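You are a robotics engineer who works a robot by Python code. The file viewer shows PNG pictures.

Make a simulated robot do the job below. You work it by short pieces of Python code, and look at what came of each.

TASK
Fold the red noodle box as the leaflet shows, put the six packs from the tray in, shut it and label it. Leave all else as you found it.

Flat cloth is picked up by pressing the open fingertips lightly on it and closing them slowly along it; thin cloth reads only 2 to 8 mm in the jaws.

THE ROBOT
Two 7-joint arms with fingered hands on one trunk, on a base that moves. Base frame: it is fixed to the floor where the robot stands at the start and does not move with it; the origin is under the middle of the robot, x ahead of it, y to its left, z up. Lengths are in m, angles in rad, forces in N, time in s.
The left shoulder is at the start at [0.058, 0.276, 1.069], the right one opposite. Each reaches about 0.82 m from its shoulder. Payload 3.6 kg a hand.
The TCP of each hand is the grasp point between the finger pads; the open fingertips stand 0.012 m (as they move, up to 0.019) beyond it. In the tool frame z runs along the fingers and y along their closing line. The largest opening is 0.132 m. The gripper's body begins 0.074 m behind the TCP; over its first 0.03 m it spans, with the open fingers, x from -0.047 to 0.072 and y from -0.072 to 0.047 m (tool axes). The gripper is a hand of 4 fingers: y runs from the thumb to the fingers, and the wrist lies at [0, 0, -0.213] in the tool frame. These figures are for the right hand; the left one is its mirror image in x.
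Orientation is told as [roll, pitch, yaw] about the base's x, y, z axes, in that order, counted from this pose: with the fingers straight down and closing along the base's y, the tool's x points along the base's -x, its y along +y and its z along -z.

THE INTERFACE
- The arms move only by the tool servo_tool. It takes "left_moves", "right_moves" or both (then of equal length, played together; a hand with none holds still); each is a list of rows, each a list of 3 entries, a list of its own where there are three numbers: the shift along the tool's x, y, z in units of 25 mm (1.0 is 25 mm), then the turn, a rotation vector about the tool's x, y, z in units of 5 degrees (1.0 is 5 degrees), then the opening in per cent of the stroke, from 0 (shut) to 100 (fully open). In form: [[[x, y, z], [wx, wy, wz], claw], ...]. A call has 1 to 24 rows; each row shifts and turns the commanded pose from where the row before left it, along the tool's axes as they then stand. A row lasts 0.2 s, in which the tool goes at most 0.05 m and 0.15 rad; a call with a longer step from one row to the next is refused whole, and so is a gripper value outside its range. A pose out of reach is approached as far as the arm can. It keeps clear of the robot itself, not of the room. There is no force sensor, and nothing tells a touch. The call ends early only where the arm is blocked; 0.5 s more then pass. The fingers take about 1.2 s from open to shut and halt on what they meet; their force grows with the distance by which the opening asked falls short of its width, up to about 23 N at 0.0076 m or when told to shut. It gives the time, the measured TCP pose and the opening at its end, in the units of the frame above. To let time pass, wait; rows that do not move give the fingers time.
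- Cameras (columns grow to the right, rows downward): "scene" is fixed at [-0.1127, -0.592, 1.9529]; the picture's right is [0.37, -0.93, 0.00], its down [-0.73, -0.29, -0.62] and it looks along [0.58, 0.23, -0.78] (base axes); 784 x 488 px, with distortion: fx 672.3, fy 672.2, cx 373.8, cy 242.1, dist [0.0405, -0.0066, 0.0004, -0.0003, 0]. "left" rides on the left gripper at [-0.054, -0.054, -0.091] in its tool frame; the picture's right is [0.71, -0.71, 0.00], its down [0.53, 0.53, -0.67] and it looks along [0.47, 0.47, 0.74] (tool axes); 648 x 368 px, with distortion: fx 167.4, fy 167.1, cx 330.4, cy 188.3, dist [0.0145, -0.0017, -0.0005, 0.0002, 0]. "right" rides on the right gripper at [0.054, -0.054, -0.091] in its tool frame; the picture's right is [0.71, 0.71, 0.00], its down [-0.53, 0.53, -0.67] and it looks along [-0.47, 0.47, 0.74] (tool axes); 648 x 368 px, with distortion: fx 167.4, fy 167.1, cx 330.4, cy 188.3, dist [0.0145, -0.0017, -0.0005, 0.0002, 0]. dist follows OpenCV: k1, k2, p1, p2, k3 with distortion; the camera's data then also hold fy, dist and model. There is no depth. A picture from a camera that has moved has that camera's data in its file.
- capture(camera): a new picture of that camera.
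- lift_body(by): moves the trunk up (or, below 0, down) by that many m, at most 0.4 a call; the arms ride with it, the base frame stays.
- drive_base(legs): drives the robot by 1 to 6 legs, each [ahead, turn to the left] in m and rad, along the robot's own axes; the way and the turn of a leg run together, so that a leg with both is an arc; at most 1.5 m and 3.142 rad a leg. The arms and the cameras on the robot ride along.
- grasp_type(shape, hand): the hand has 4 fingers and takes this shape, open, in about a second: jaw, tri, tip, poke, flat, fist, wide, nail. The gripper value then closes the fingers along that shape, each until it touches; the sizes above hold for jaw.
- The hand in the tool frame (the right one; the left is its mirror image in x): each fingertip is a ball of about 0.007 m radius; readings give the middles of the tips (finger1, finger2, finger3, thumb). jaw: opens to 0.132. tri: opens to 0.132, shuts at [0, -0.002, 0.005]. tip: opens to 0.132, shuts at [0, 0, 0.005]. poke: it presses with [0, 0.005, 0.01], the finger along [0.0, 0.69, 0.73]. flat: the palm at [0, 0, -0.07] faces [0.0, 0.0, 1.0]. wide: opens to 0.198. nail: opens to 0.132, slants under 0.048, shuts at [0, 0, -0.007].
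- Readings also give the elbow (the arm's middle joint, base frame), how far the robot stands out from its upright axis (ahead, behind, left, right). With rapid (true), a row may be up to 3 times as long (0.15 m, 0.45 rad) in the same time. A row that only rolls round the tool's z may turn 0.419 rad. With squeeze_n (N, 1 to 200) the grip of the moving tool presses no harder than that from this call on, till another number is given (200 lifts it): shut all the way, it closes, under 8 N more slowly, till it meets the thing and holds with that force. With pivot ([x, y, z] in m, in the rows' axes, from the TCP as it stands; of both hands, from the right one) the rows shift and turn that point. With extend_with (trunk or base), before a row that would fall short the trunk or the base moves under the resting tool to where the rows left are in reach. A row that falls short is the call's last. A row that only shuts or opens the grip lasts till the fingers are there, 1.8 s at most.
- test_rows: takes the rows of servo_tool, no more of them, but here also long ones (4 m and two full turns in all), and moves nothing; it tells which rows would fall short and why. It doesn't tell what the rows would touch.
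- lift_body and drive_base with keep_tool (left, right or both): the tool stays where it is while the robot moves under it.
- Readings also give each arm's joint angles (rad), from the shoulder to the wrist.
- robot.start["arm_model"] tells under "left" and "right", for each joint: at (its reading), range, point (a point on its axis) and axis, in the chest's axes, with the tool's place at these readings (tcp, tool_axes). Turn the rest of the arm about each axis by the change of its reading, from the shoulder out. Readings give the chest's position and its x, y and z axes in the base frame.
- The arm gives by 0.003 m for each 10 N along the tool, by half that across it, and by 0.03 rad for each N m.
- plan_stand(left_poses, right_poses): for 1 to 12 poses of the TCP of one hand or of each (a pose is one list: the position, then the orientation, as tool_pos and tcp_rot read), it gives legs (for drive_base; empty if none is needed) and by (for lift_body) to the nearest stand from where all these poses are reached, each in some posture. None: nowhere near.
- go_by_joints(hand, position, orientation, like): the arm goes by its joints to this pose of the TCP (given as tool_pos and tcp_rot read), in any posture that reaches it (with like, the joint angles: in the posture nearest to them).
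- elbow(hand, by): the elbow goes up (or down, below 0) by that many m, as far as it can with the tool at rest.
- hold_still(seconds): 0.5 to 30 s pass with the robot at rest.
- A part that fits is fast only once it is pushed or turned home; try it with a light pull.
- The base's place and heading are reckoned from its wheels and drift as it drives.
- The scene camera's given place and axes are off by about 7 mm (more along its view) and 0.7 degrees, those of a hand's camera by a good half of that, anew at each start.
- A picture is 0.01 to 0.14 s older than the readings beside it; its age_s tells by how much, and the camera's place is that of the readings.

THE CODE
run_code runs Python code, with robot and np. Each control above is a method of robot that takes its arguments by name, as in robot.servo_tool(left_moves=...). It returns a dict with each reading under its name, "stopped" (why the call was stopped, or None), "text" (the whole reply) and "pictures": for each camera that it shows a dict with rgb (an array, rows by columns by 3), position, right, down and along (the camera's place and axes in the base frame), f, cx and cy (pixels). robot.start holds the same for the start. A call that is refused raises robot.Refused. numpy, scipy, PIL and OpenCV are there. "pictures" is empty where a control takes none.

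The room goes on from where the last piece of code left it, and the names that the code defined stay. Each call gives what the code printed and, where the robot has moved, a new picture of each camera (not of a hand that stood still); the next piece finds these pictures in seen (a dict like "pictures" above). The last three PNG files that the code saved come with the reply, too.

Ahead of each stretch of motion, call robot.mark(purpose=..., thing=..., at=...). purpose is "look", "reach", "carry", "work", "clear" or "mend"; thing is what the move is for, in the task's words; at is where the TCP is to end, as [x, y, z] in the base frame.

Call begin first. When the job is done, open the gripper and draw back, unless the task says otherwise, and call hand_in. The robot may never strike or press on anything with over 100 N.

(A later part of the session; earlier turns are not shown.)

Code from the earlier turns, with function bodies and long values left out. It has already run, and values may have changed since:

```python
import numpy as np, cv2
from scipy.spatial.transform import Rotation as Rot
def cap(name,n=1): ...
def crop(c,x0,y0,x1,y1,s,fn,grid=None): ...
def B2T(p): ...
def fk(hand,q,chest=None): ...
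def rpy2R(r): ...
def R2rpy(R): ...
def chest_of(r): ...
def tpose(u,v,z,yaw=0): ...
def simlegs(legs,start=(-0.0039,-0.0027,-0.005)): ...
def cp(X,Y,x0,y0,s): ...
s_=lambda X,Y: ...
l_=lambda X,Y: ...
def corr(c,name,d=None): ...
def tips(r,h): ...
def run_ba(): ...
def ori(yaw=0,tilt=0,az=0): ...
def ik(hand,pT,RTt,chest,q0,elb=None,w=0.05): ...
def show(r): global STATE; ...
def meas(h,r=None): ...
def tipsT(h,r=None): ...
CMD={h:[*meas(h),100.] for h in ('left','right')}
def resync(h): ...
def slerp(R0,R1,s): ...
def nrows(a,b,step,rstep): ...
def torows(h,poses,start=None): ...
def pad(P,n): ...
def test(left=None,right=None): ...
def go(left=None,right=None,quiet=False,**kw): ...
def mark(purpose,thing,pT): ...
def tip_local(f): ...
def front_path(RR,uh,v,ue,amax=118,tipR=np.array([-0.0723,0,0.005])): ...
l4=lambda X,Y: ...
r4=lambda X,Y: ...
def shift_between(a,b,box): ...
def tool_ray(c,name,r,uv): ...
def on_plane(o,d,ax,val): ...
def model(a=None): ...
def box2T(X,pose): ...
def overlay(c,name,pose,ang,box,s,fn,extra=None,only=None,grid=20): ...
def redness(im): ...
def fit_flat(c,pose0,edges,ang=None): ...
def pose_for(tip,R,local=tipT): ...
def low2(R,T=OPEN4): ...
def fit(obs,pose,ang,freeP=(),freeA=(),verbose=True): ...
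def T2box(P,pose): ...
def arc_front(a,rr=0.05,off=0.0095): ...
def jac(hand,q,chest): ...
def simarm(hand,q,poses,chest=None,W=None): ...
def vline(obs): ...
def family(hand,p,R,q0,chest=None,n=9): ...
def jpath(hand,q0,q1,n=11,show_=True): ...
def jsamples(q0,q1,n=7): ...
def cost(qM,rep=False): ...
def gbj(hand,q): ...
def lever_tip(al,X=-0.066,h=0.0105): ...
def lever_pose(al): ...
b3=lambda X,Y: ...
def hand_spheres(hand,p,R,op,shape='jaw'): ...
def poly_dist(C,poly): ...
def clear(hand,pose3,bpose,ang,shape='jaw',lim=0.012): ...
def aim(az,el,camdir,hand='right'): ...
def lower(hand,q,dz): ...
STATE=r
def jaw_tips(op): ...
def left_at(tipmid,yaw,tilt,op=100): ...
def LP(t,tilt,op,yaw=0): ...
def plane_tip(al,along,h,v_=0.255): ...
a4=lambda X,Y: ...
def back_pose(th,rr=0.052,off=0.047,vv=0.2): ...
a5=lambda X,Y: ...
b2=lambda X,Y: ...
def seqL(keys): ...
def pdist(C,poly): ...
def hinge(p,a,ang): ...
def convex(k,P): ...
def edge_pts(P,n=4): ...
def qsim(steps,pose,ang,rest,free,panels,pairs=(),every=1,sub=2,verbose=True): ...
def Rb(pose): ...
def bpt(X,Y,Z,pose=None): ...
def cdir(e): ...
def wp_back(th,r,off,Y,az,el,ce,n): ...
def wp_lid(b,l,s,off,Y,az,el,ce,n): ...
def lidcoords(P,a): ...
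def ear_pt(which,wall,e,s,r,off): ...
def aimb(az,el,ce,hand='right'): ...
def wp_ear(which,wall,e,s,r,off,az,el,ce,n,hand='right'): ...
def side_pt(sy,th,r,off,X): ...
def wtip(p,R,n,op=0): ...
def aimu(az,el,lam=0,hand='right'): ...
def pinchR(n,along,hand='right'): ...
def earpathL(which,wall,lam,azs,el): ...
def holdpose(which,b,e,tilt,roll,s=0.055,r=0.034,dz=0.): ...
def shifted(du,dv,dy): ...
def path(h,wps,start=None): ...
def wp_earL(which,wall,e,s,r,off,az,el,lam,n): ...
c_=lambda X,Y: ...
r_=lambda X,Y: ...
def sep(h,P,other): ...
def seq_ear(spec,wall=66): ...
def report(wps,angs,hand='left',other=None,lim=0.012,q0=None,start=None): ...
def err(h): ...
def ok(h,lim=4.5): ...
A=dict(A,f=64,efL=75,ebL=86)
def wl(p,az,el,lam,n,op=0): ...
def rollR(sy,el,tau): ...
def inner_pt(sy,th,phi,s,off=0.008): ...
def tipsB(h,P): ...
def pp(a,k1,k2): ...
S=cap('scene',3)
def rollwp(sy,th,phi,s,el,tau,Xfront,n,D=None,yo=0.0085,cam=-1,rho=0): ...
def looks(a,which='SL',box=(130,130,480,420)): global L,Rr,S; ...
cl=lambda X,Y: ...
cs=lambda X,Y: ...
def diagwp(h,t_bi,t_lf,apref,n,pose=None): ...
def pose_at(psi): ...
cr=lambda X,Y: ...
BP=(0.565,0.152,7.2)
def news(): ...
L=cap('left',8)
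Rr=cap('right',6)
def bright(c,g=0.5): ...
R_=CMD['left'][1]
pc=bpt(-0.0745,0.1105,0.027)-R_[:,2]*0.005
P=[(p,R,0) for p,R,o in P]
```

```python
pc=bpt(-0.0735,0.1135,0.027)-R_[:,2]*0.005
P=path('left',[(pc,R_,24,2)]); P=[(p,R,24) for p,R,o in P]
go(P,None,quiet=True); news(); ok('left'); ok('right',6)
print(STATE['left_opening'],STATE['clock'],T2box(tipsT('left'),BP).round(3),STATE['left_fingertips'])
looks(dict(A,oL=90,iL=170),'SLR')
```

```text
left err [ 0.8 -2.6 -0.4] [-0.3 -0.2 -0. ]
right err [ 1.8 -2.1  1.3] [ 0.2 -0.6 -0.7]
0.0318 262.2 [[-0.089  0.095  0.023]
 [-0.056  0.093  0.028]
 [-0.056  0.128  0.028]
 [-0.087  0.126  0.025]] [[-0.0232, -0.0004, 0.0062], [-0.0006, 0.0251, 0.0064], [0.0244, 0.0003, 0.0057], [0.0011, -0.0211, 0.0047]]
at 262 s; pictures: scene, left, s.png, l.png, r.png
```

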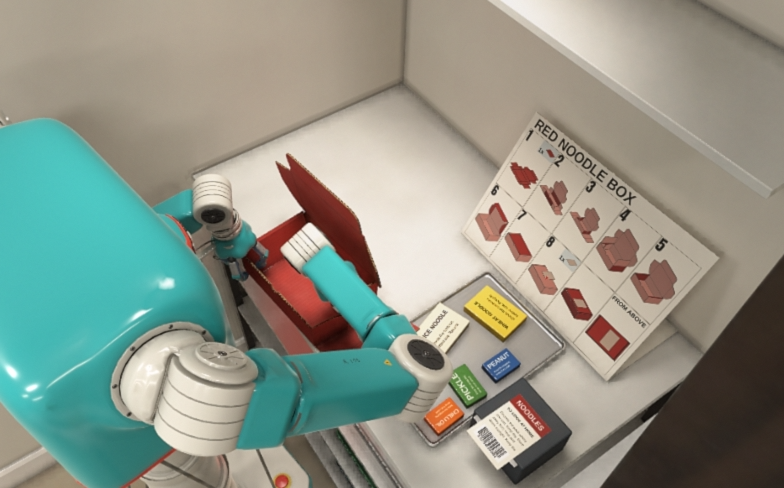

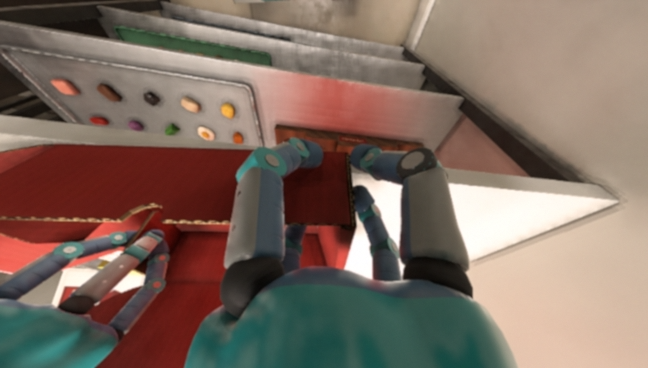

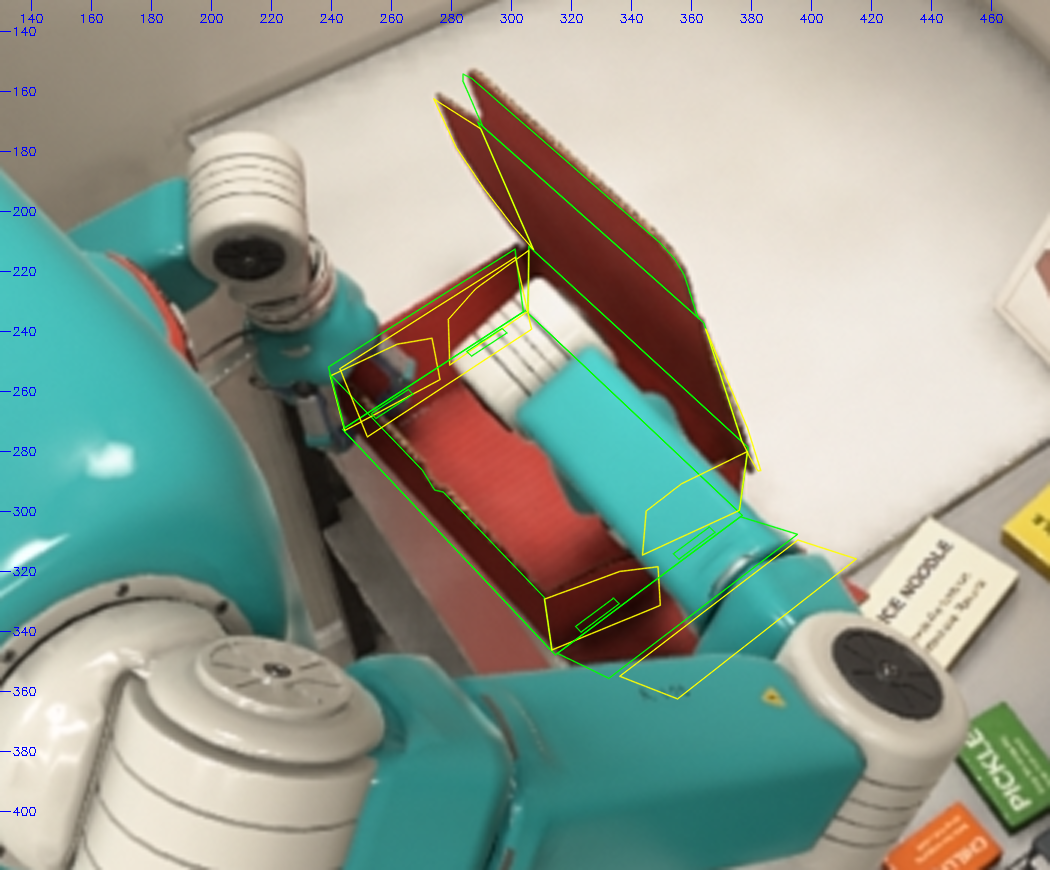

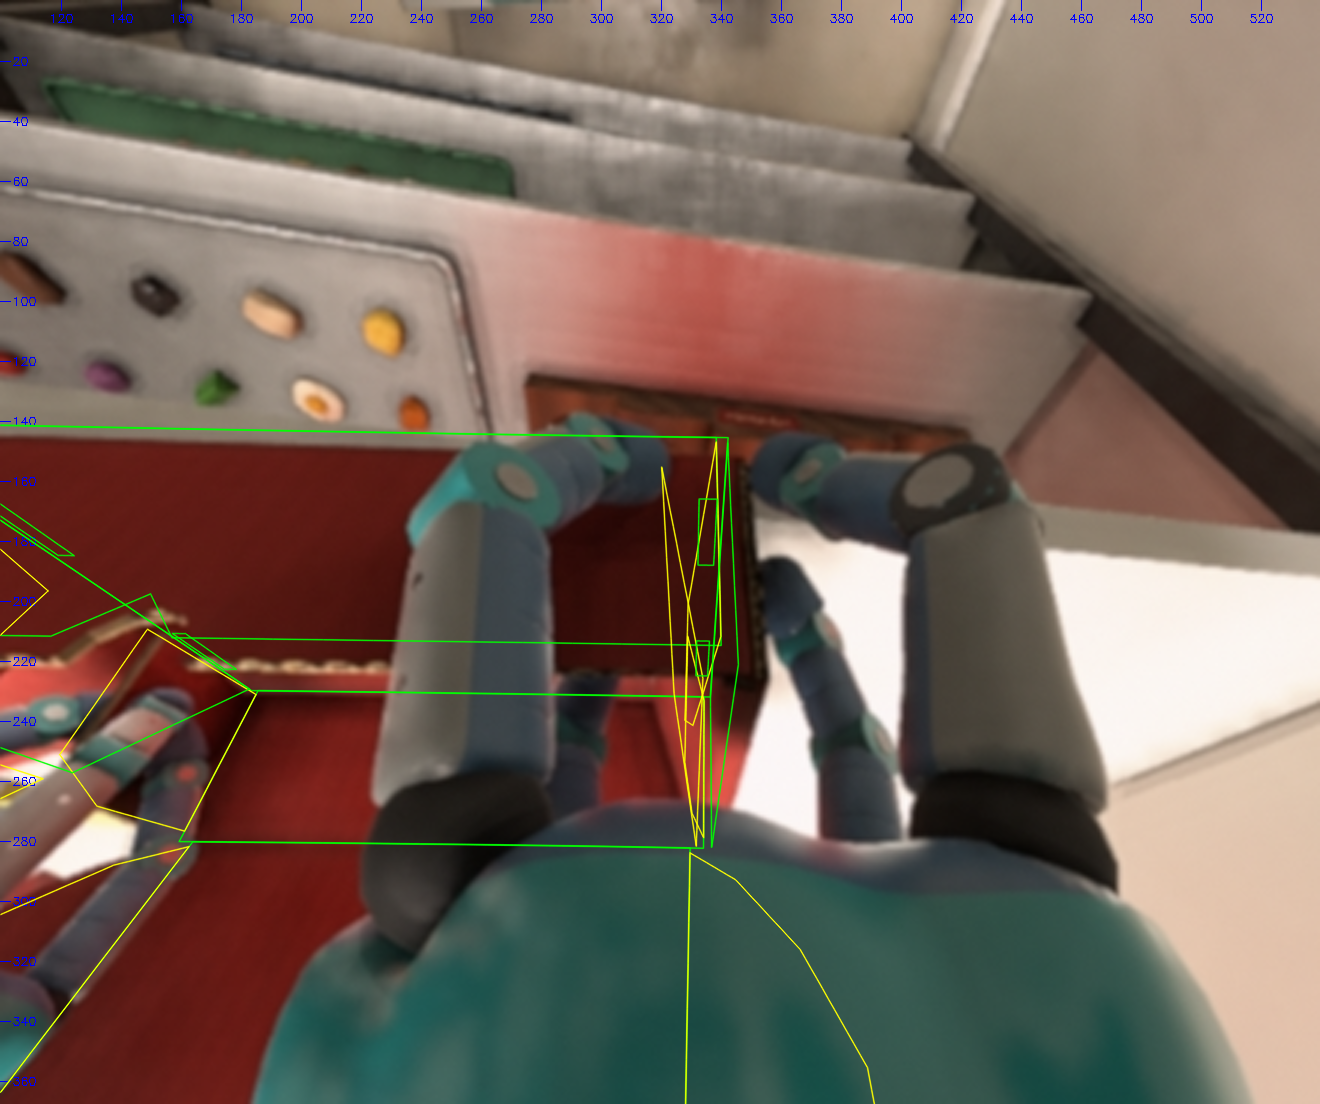

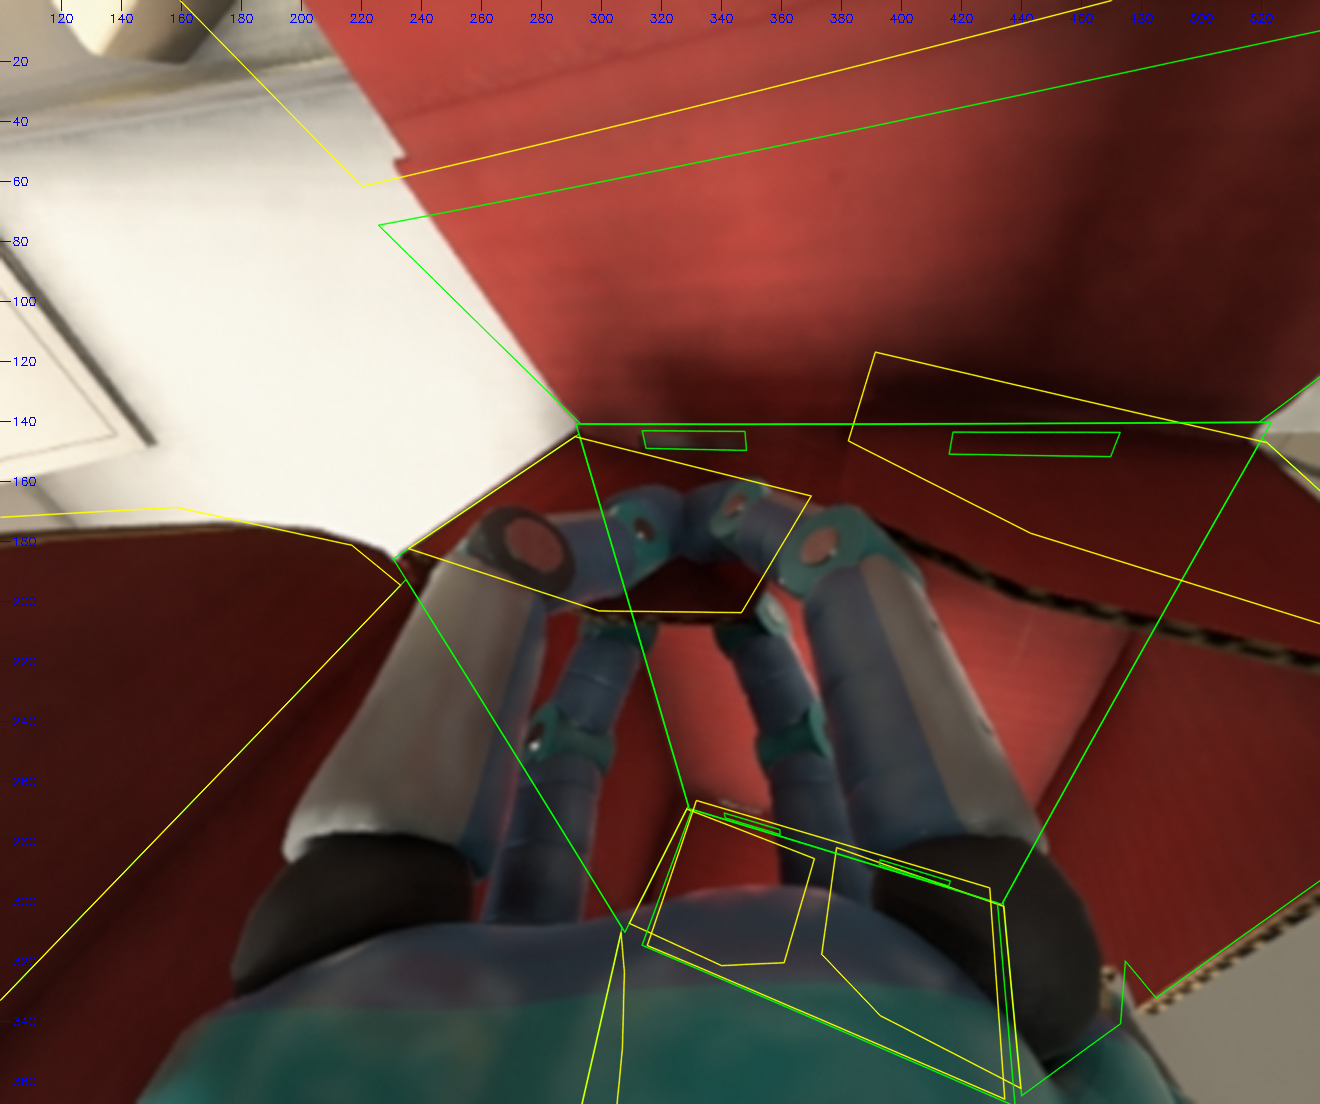

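```python
S40,L40,R40=S,L,Rr
obs=[(L,'left','oL',1,cl(762,682)),(L,'left','oL',('e',0),cl(748,520)),(L,'left','f',('e',6),cl(200,441)),(L,'left','f',('e',6),cl(440,448)),(L,'left','f',('e',4),cl(300,668)),(L,'left','f',('e',4),cl(680,675)),
     (S,'scene','dL',4,cs(436,94)),(S,'scene','f',('e',1),cs(500,548)),(Rr,'right','base',1,cr(578,428)),(Rr,'right','base',0,cr(1252,432))]
p5,a=fit(obs,list(BP)+[0,0],dict(A,oL=90,iL=162),(0,1,2),('f','l'))
BP=tuple(p5[:3]); print(T2box(tipsT('left'),BP).round(3))
pc=bpt(-0.0765,0.1135,0.026)-R_[:,2]*0.005
print((pc-CMD['left'][0]).round(4))
P=path('left',[(pc,R_,11,2)])
go(P,None,quiet=True); news(); ok('left'); ok('right',6)
print(STATE['left_opening'],STATE['clock'],T2box(tipsT('left'),BP).round(3),STATE['left_fingertips'])
looks(dict(A,oL=90,iL=180),'SLR')
```

```text
pose [0.5685 0.1552 5.6845 0.     0.    ] {'f': 94.0, 'l': 20.1} res 2.6
[[-0.096  0.089  0.023]
 [-0.062  0.088  0.028]
 [-0.063  0.123  0.028]
 [-0.094  0.121  0.025]]
[ 0.0033  0.0052 -0.001 ]
left err [ 1.9 -1.2 -0.2] [-0.2 -0.2 -0.1]
right err [-1.5 -0.4  1.5] [ 0.4 -0.4 -0.3]
0.0276 263.1 [[-0.082  0.105  0.029]
 [-0.059  0.098  0.028]
 [-0.06   0.128  0.028]
 [-0.08   0.117  0.032]] [[-0.0094, -0.0001, 0.0005], [0.0005, 0.0212, 0.0051], [0.0223, -0.0002, 0.0047], [0.0001, -0.0068, -0.0018]]
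at 263 s; pictures: scene, left, s.png, l.png, r.png
```

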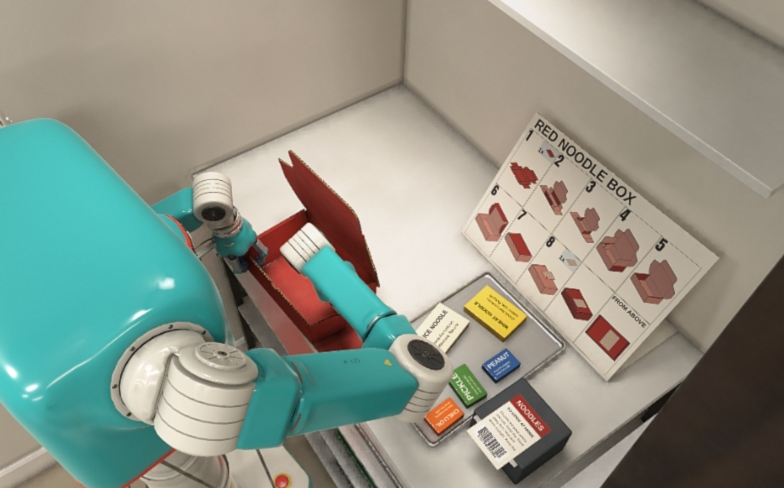

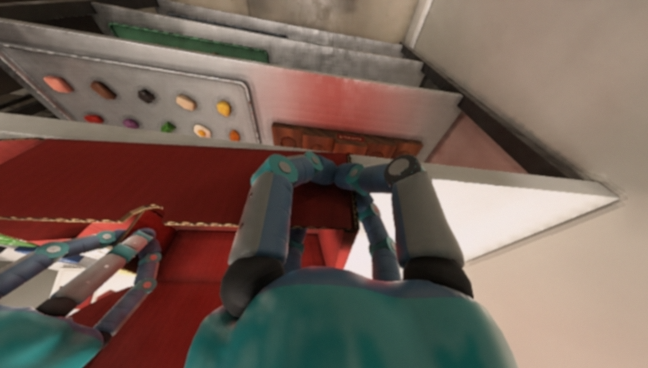

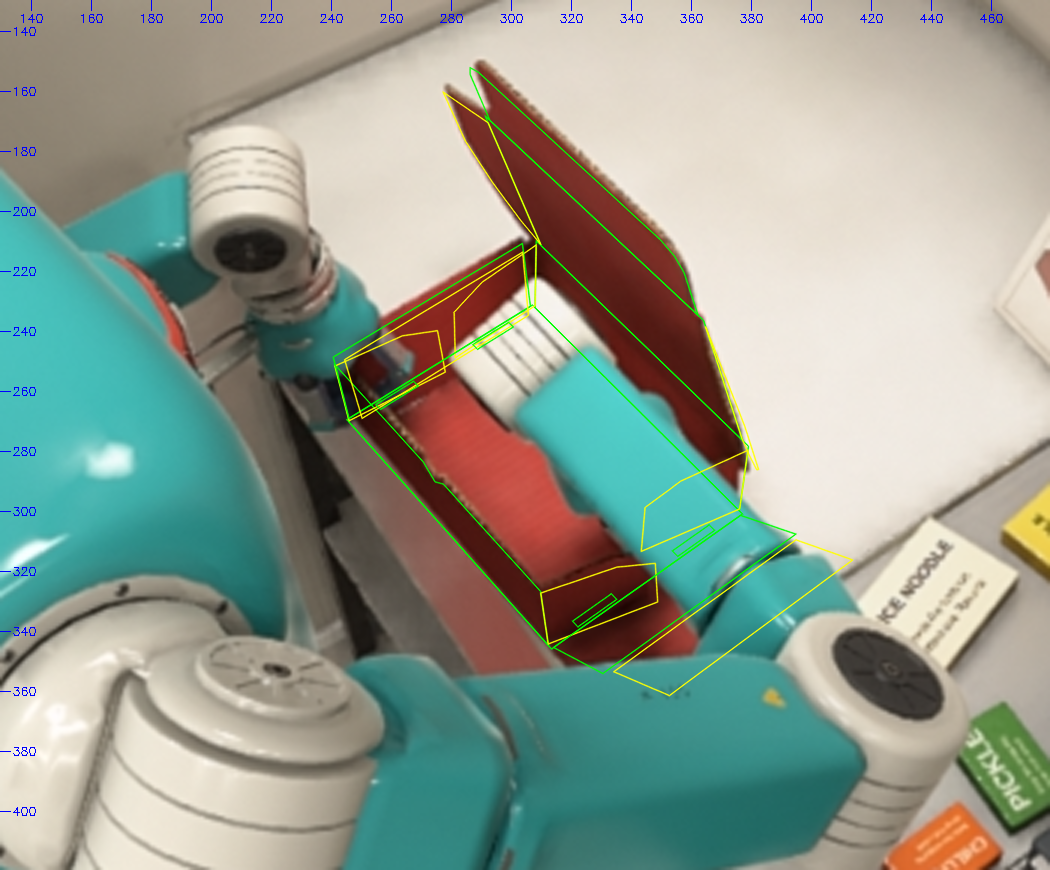

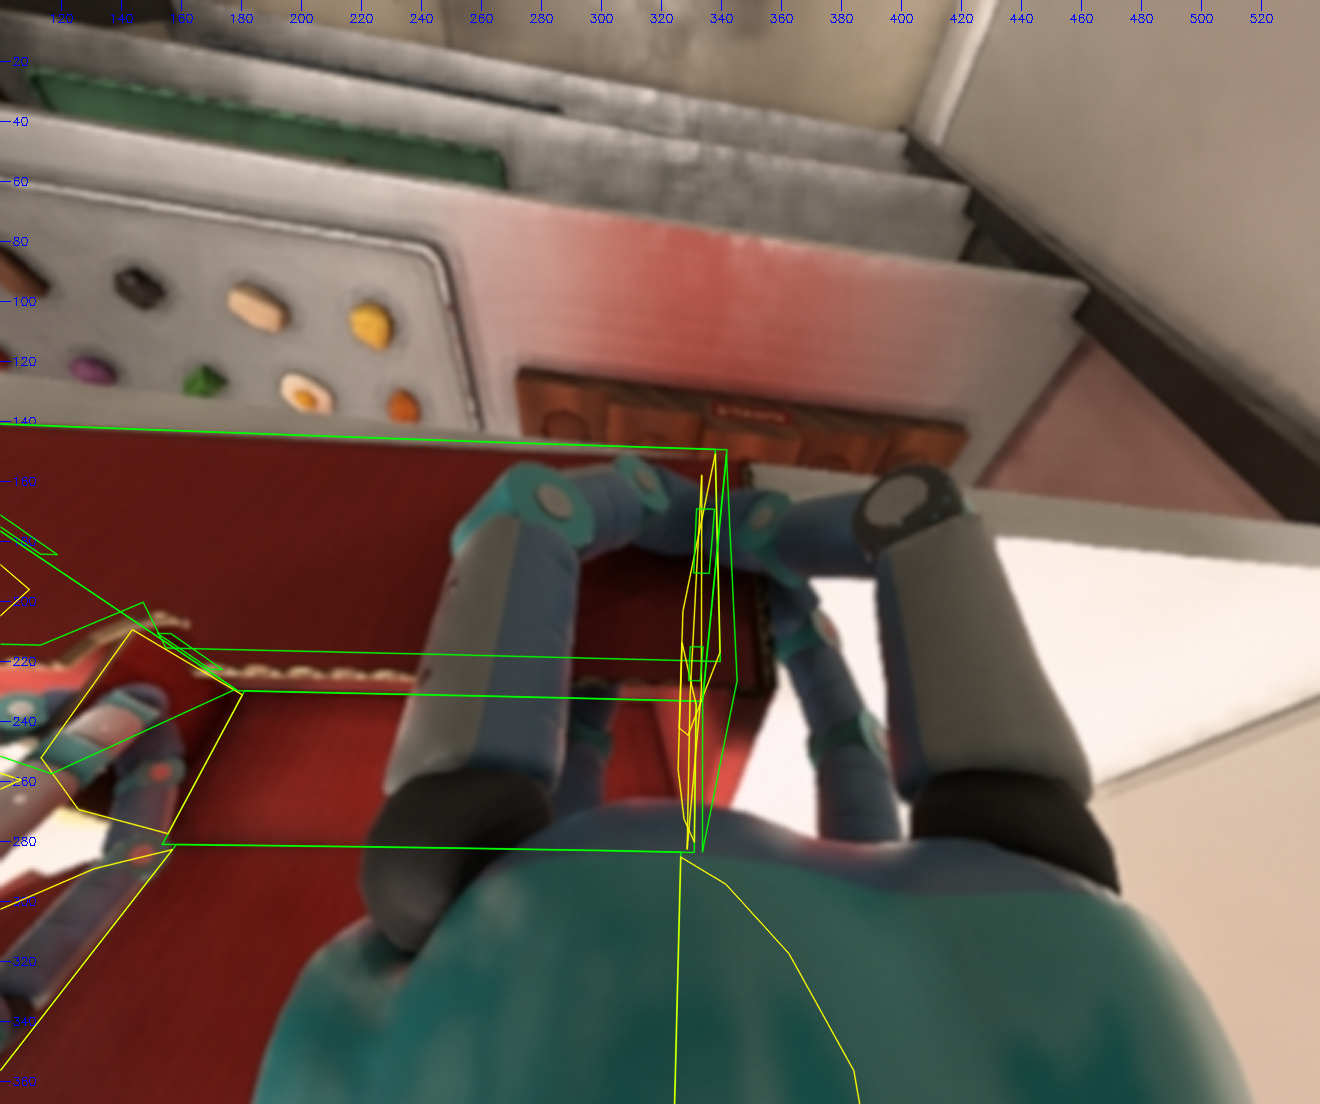

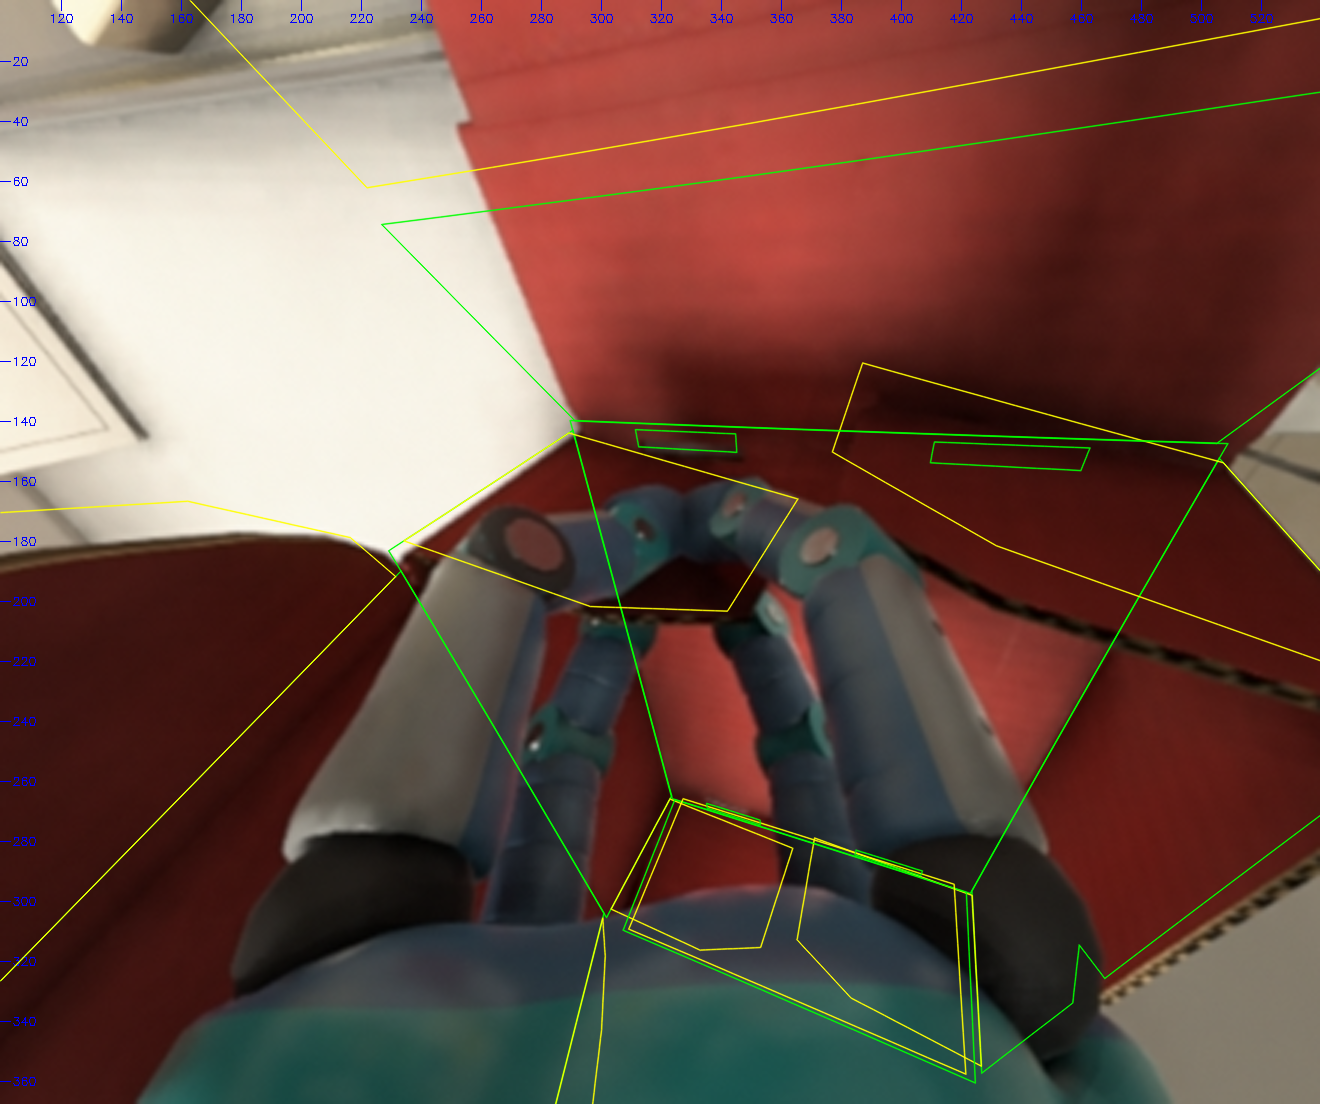

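```python
S41,L41,R41=S,L,Rr
def rot_about(P,axis,deg,c,dp=(0,0,0)):
    Q=Rot.from_rotvec(np.radians(deg)*np.array(axis,float)).as_matrix(); return c+Q@(P[0]-c)+np.array(dp),Q@P[1]
tt=tipsT('left'); c=(tt[1]+tt[2])/2; Xb=Rb(BP)[:,0]
P_up=rot_about(CMD['left'],Xb,-8,c,(0,0,0.002)); P_flat=[x for x in CMD['left'][:2]]
P=path('left',[P_up+(0,3)]); test(P)
go(P,None,quiet=True); news(); ok('left'); ok('right',6)
print(STATE['left_opening'],STATE['clock'],T2box(tipsT('left'),BP).round(3),STATE['left_fingertips'])
looks(dict(A,oL=90,iL=180),'SLR')
```

```text
left 3 every row is in reach
left 
left err [1.5 0.4 0.2] [ 0.4 -0.2  0.4]
right err [-1.3 -0.4  1.7] [ 0.3 -0.3 -0.2]
0.0259 264.6 [[-0.081  0.108  0.034]
 [-0.066  0.105  0.034]
 [-0.061  0.129  0.029]
 [-0.081  0.119  0.035]] [[-0.0079, 0.0005, -0.0011], [-0.0003, 0.0135, 0.0021], [0.0209, 0.0, 0.0045], [0.0, -0.0064, -0.0031]]
at 265 s; pictures: scene, left, s.png, l.png, r.png
```

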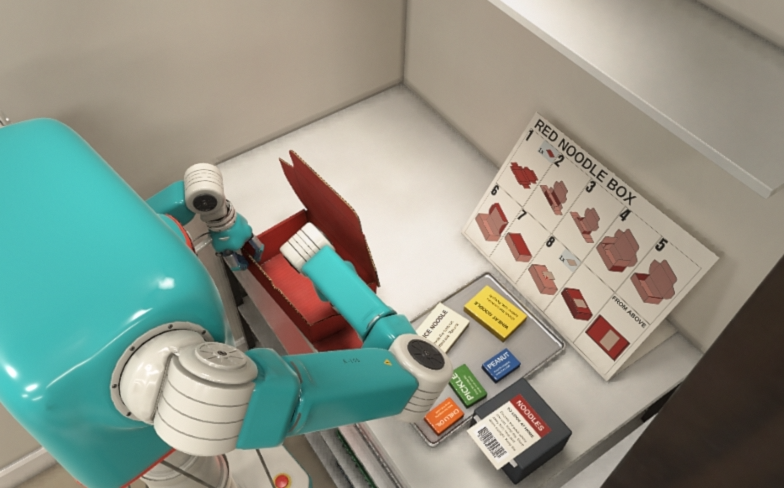

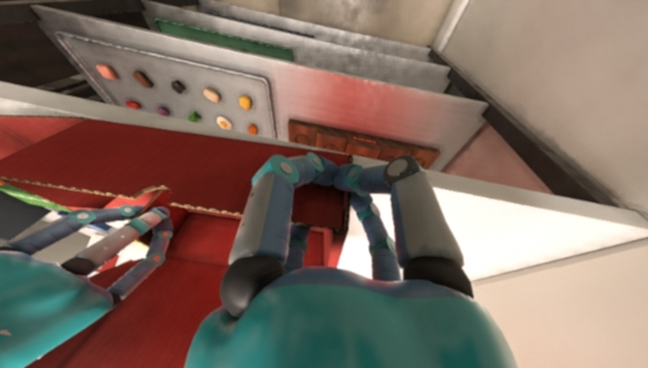

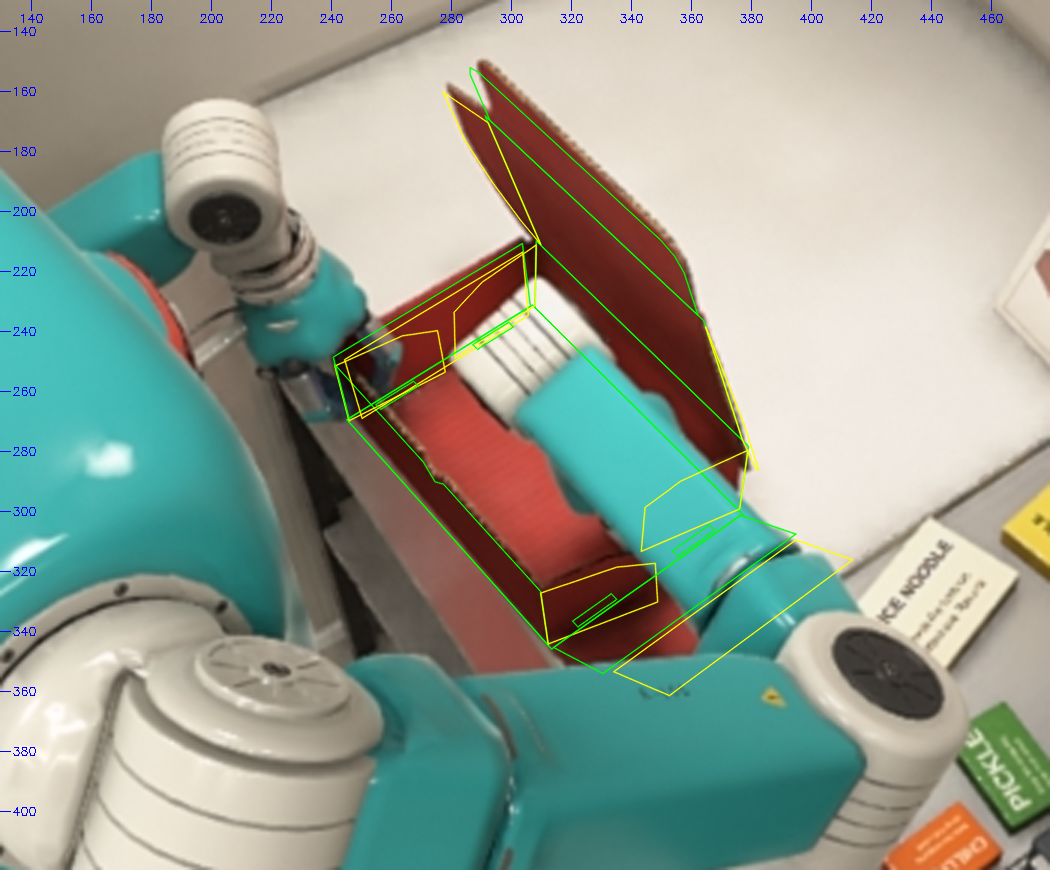

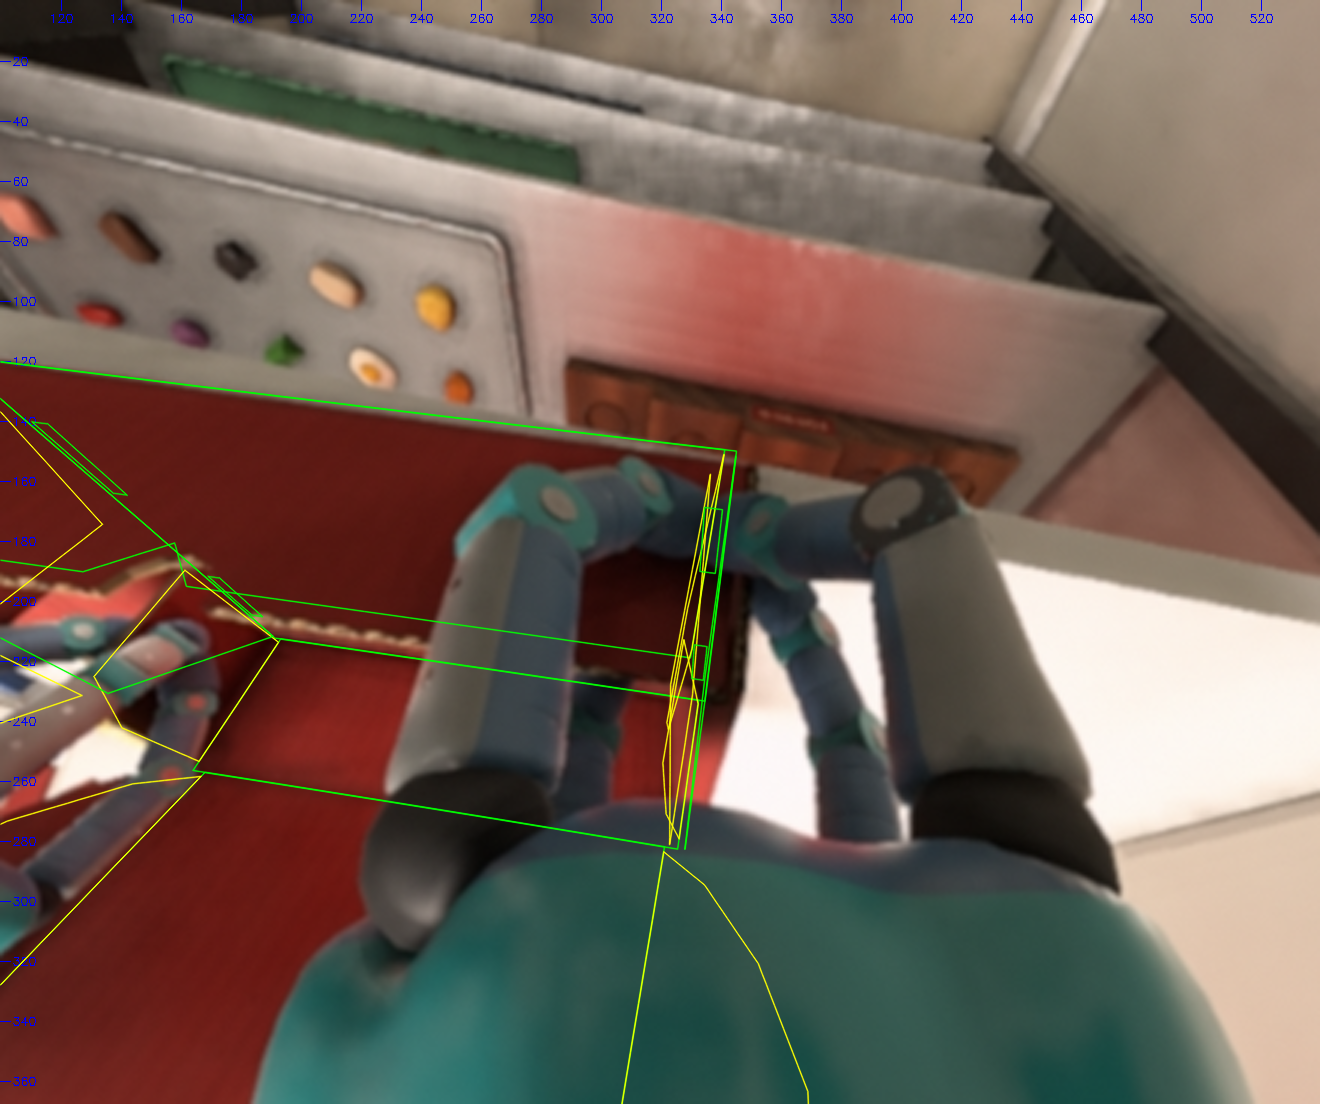

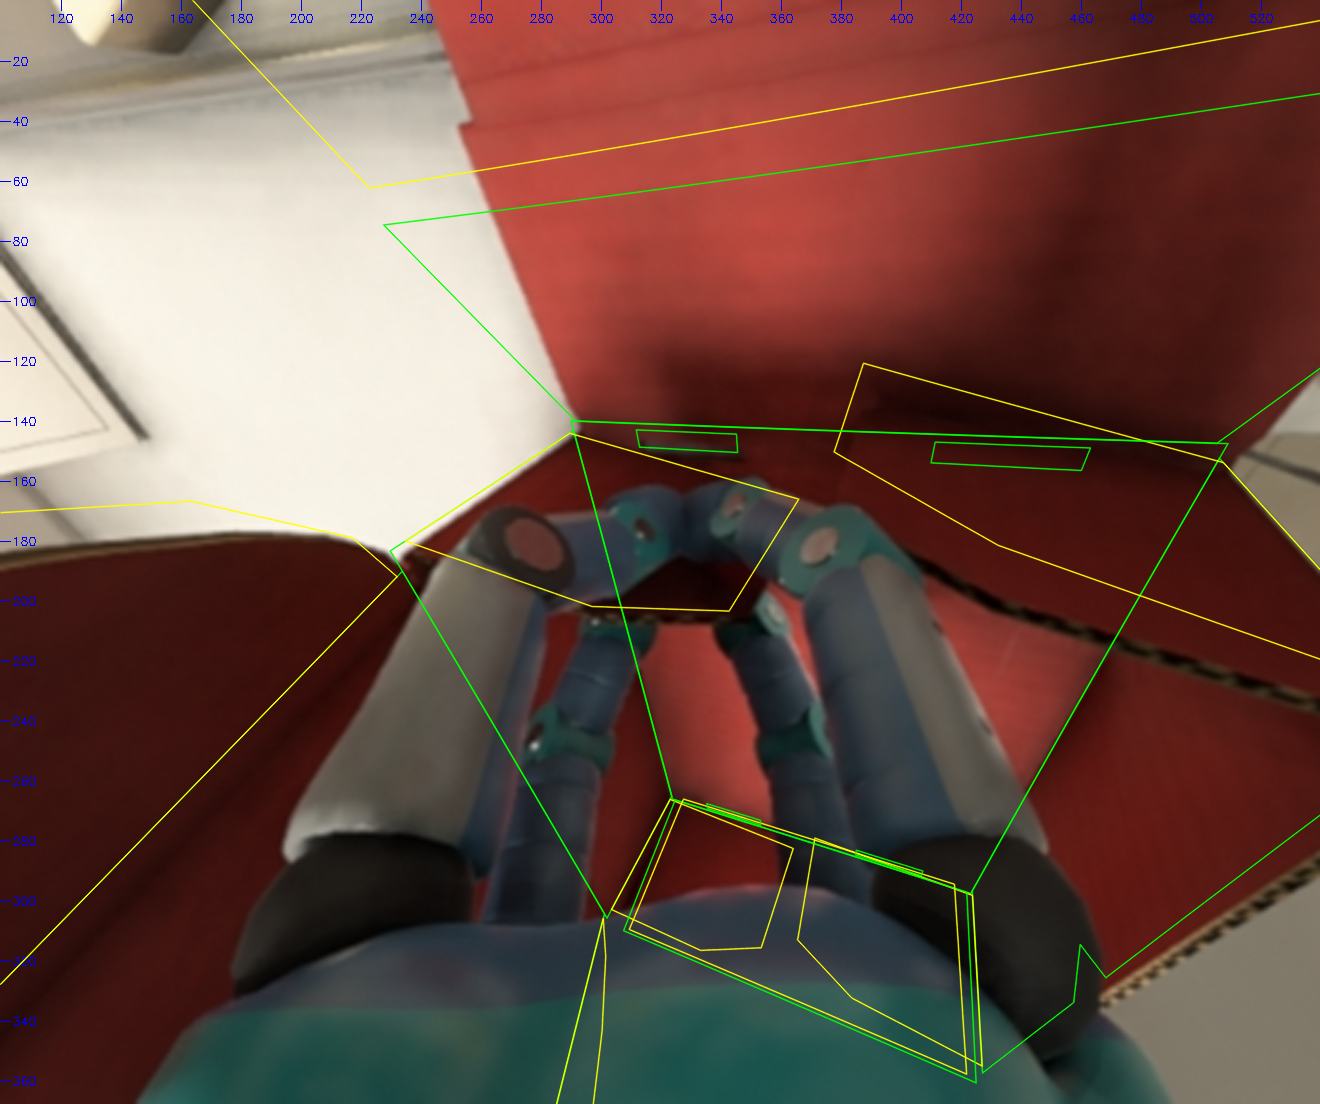

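```python
tt=tipsT('left'); c=(tt[1]+tt[2])/2
P_dn=rot_about(CMD['left'],Xb,12,c,(0,0,-0.005))
P=path('left',[P_dn+(0,4)]); test(P)
go(P,None,quiet=True); news(); ok('left'); ok('right',6)
print(STATE['left_opening'],STATE['clock'],T2box(tipsT('left'),BP).round(3),STATE['left_fingertips'],STATE['left_joint angles'])
S=cap('scene',6); L=cap('left',6); Rr=cap('right',6)
crop(bright(S,0.7),220,190,330,300,9,'s.png',20); crop(bright(L,0.5),280,140,400,290,7,'l.png',10); crop(bright(Rr,0.5),290,240,460,320,7,'r.png',10)
```

```text
left 4 every row is in reach
left 
left err [ 1.  -2.4  4. ] [-0.4 -0.1 -0.1]
right err [0.2 0.1 0.4] [ 0.3 -0.5 -0.3]
0.0261 265.9 [[-0.082  0.106  0.032]
 [-0.067  0.103  0.031]
 [-0.062  0.126  0.031]
 [-0.081  0.115  0.034]] [[-0.0076, -0.0001, -0.0017], [0.0006, 0.0127, 0.0012], [0.0205, -0.0002, 0.0033], [0.0, -0.0053, -0.0029]] [0.091, 0.063, -0.6, 2.046, -0.035, -1.997, -0.206]
at 266 s; pictures: scene, left, s.png, l.png, r.png
```

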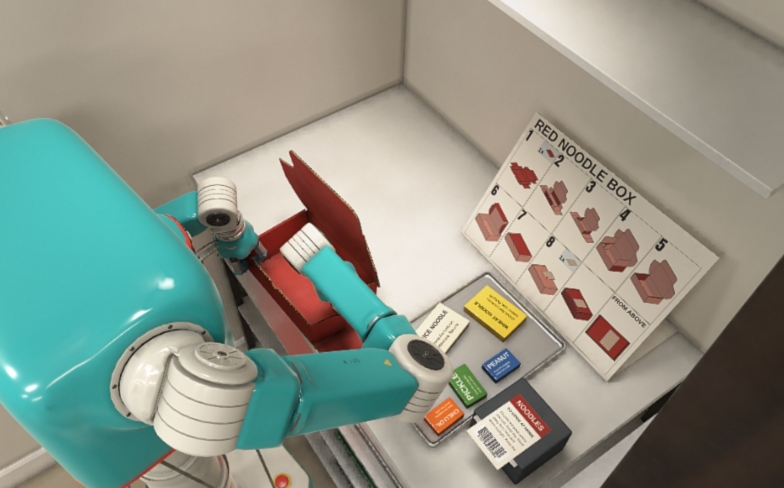

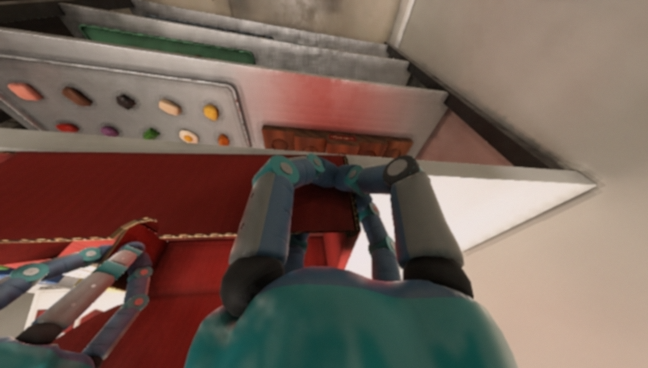

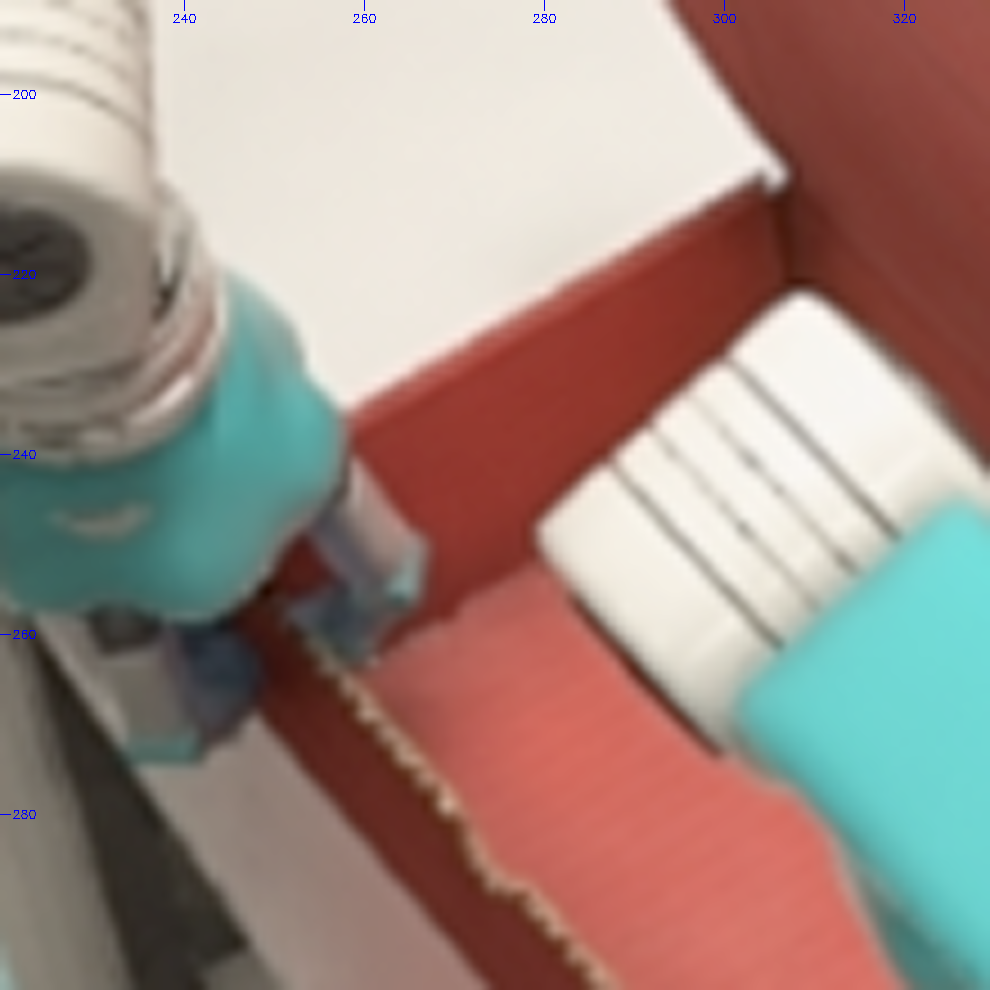

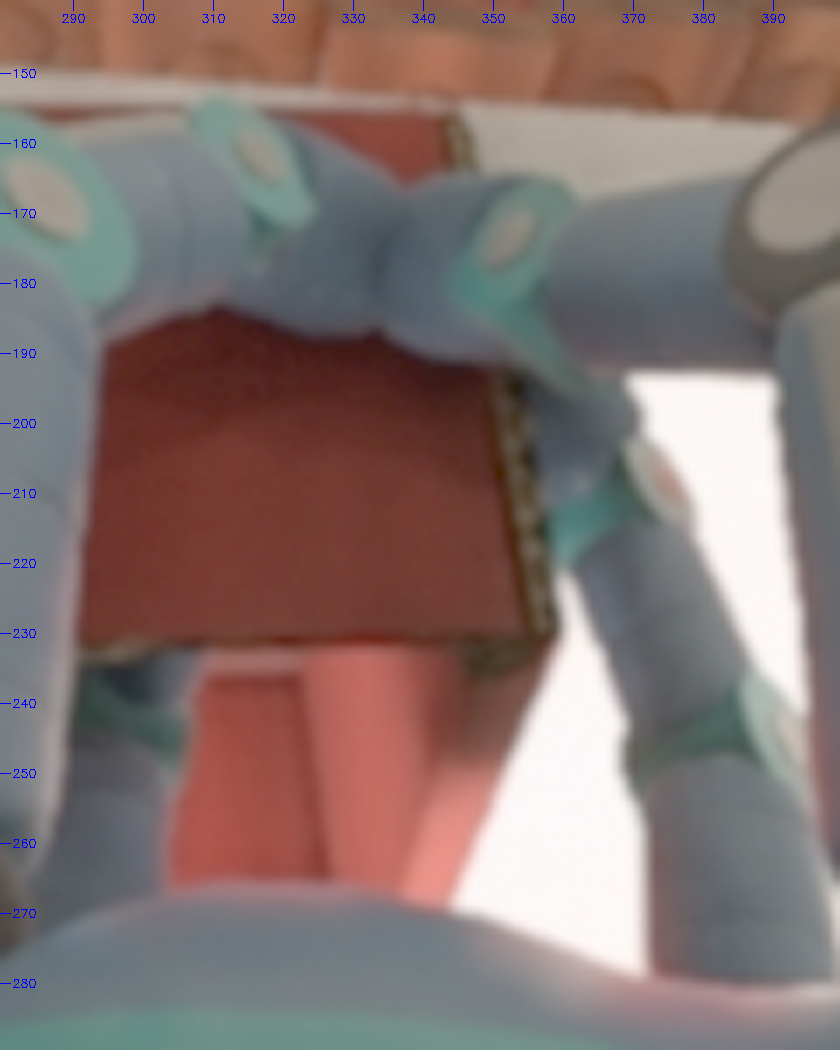

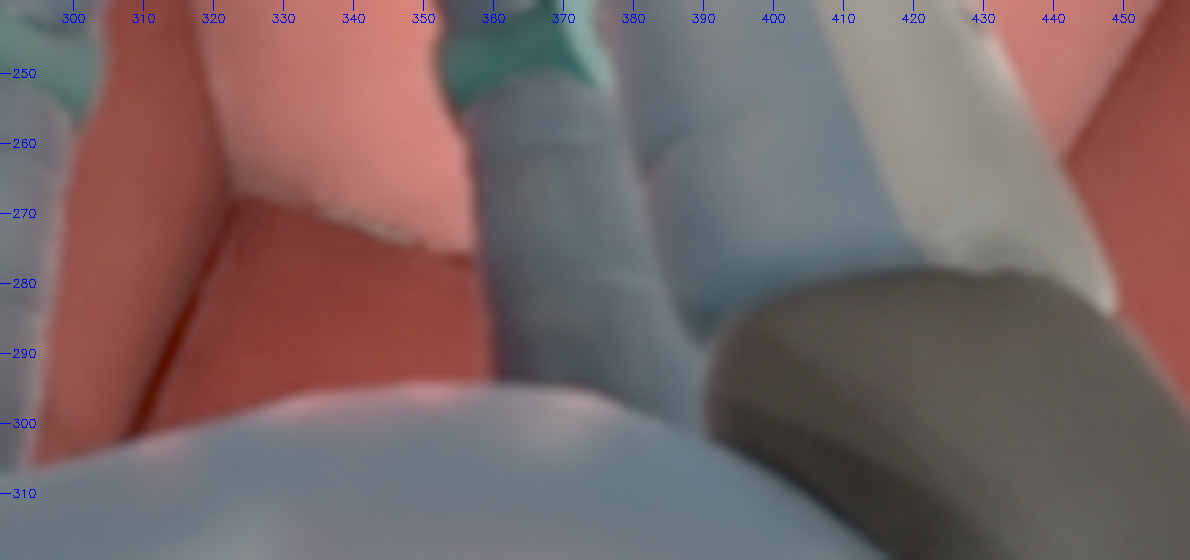

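```python
mark('clear','left inner wall of the box',CMD['left'][0]+[0,0,0.07])
go(path('left',[(CMD['left'][0]+[0,0,0.003],None,32,1)]),None,quiet=True); ok('left'); print(STATE['left_fingertips'])
Rr=cap('right',4); crop(bright(Rr,0.5),290,240,460,320,7,'r.png',10)
S=cap('scene',4); crop(bright(S,0.7),220,190,330,300,9,'s.png',20)
```

```text
left err [ 0.5 -1.  -0.7] [-0.2  0.1  0. ]
[[-0.0104, -0.0003, -0.0002], [-0.0004, 0.0139, 0.0015], [0.0245, 0.0002, 0.0042], [-0.0003, -0.0079, -0.0028]]
at 267 s; pictures: scene, left, r.png, s.png
```

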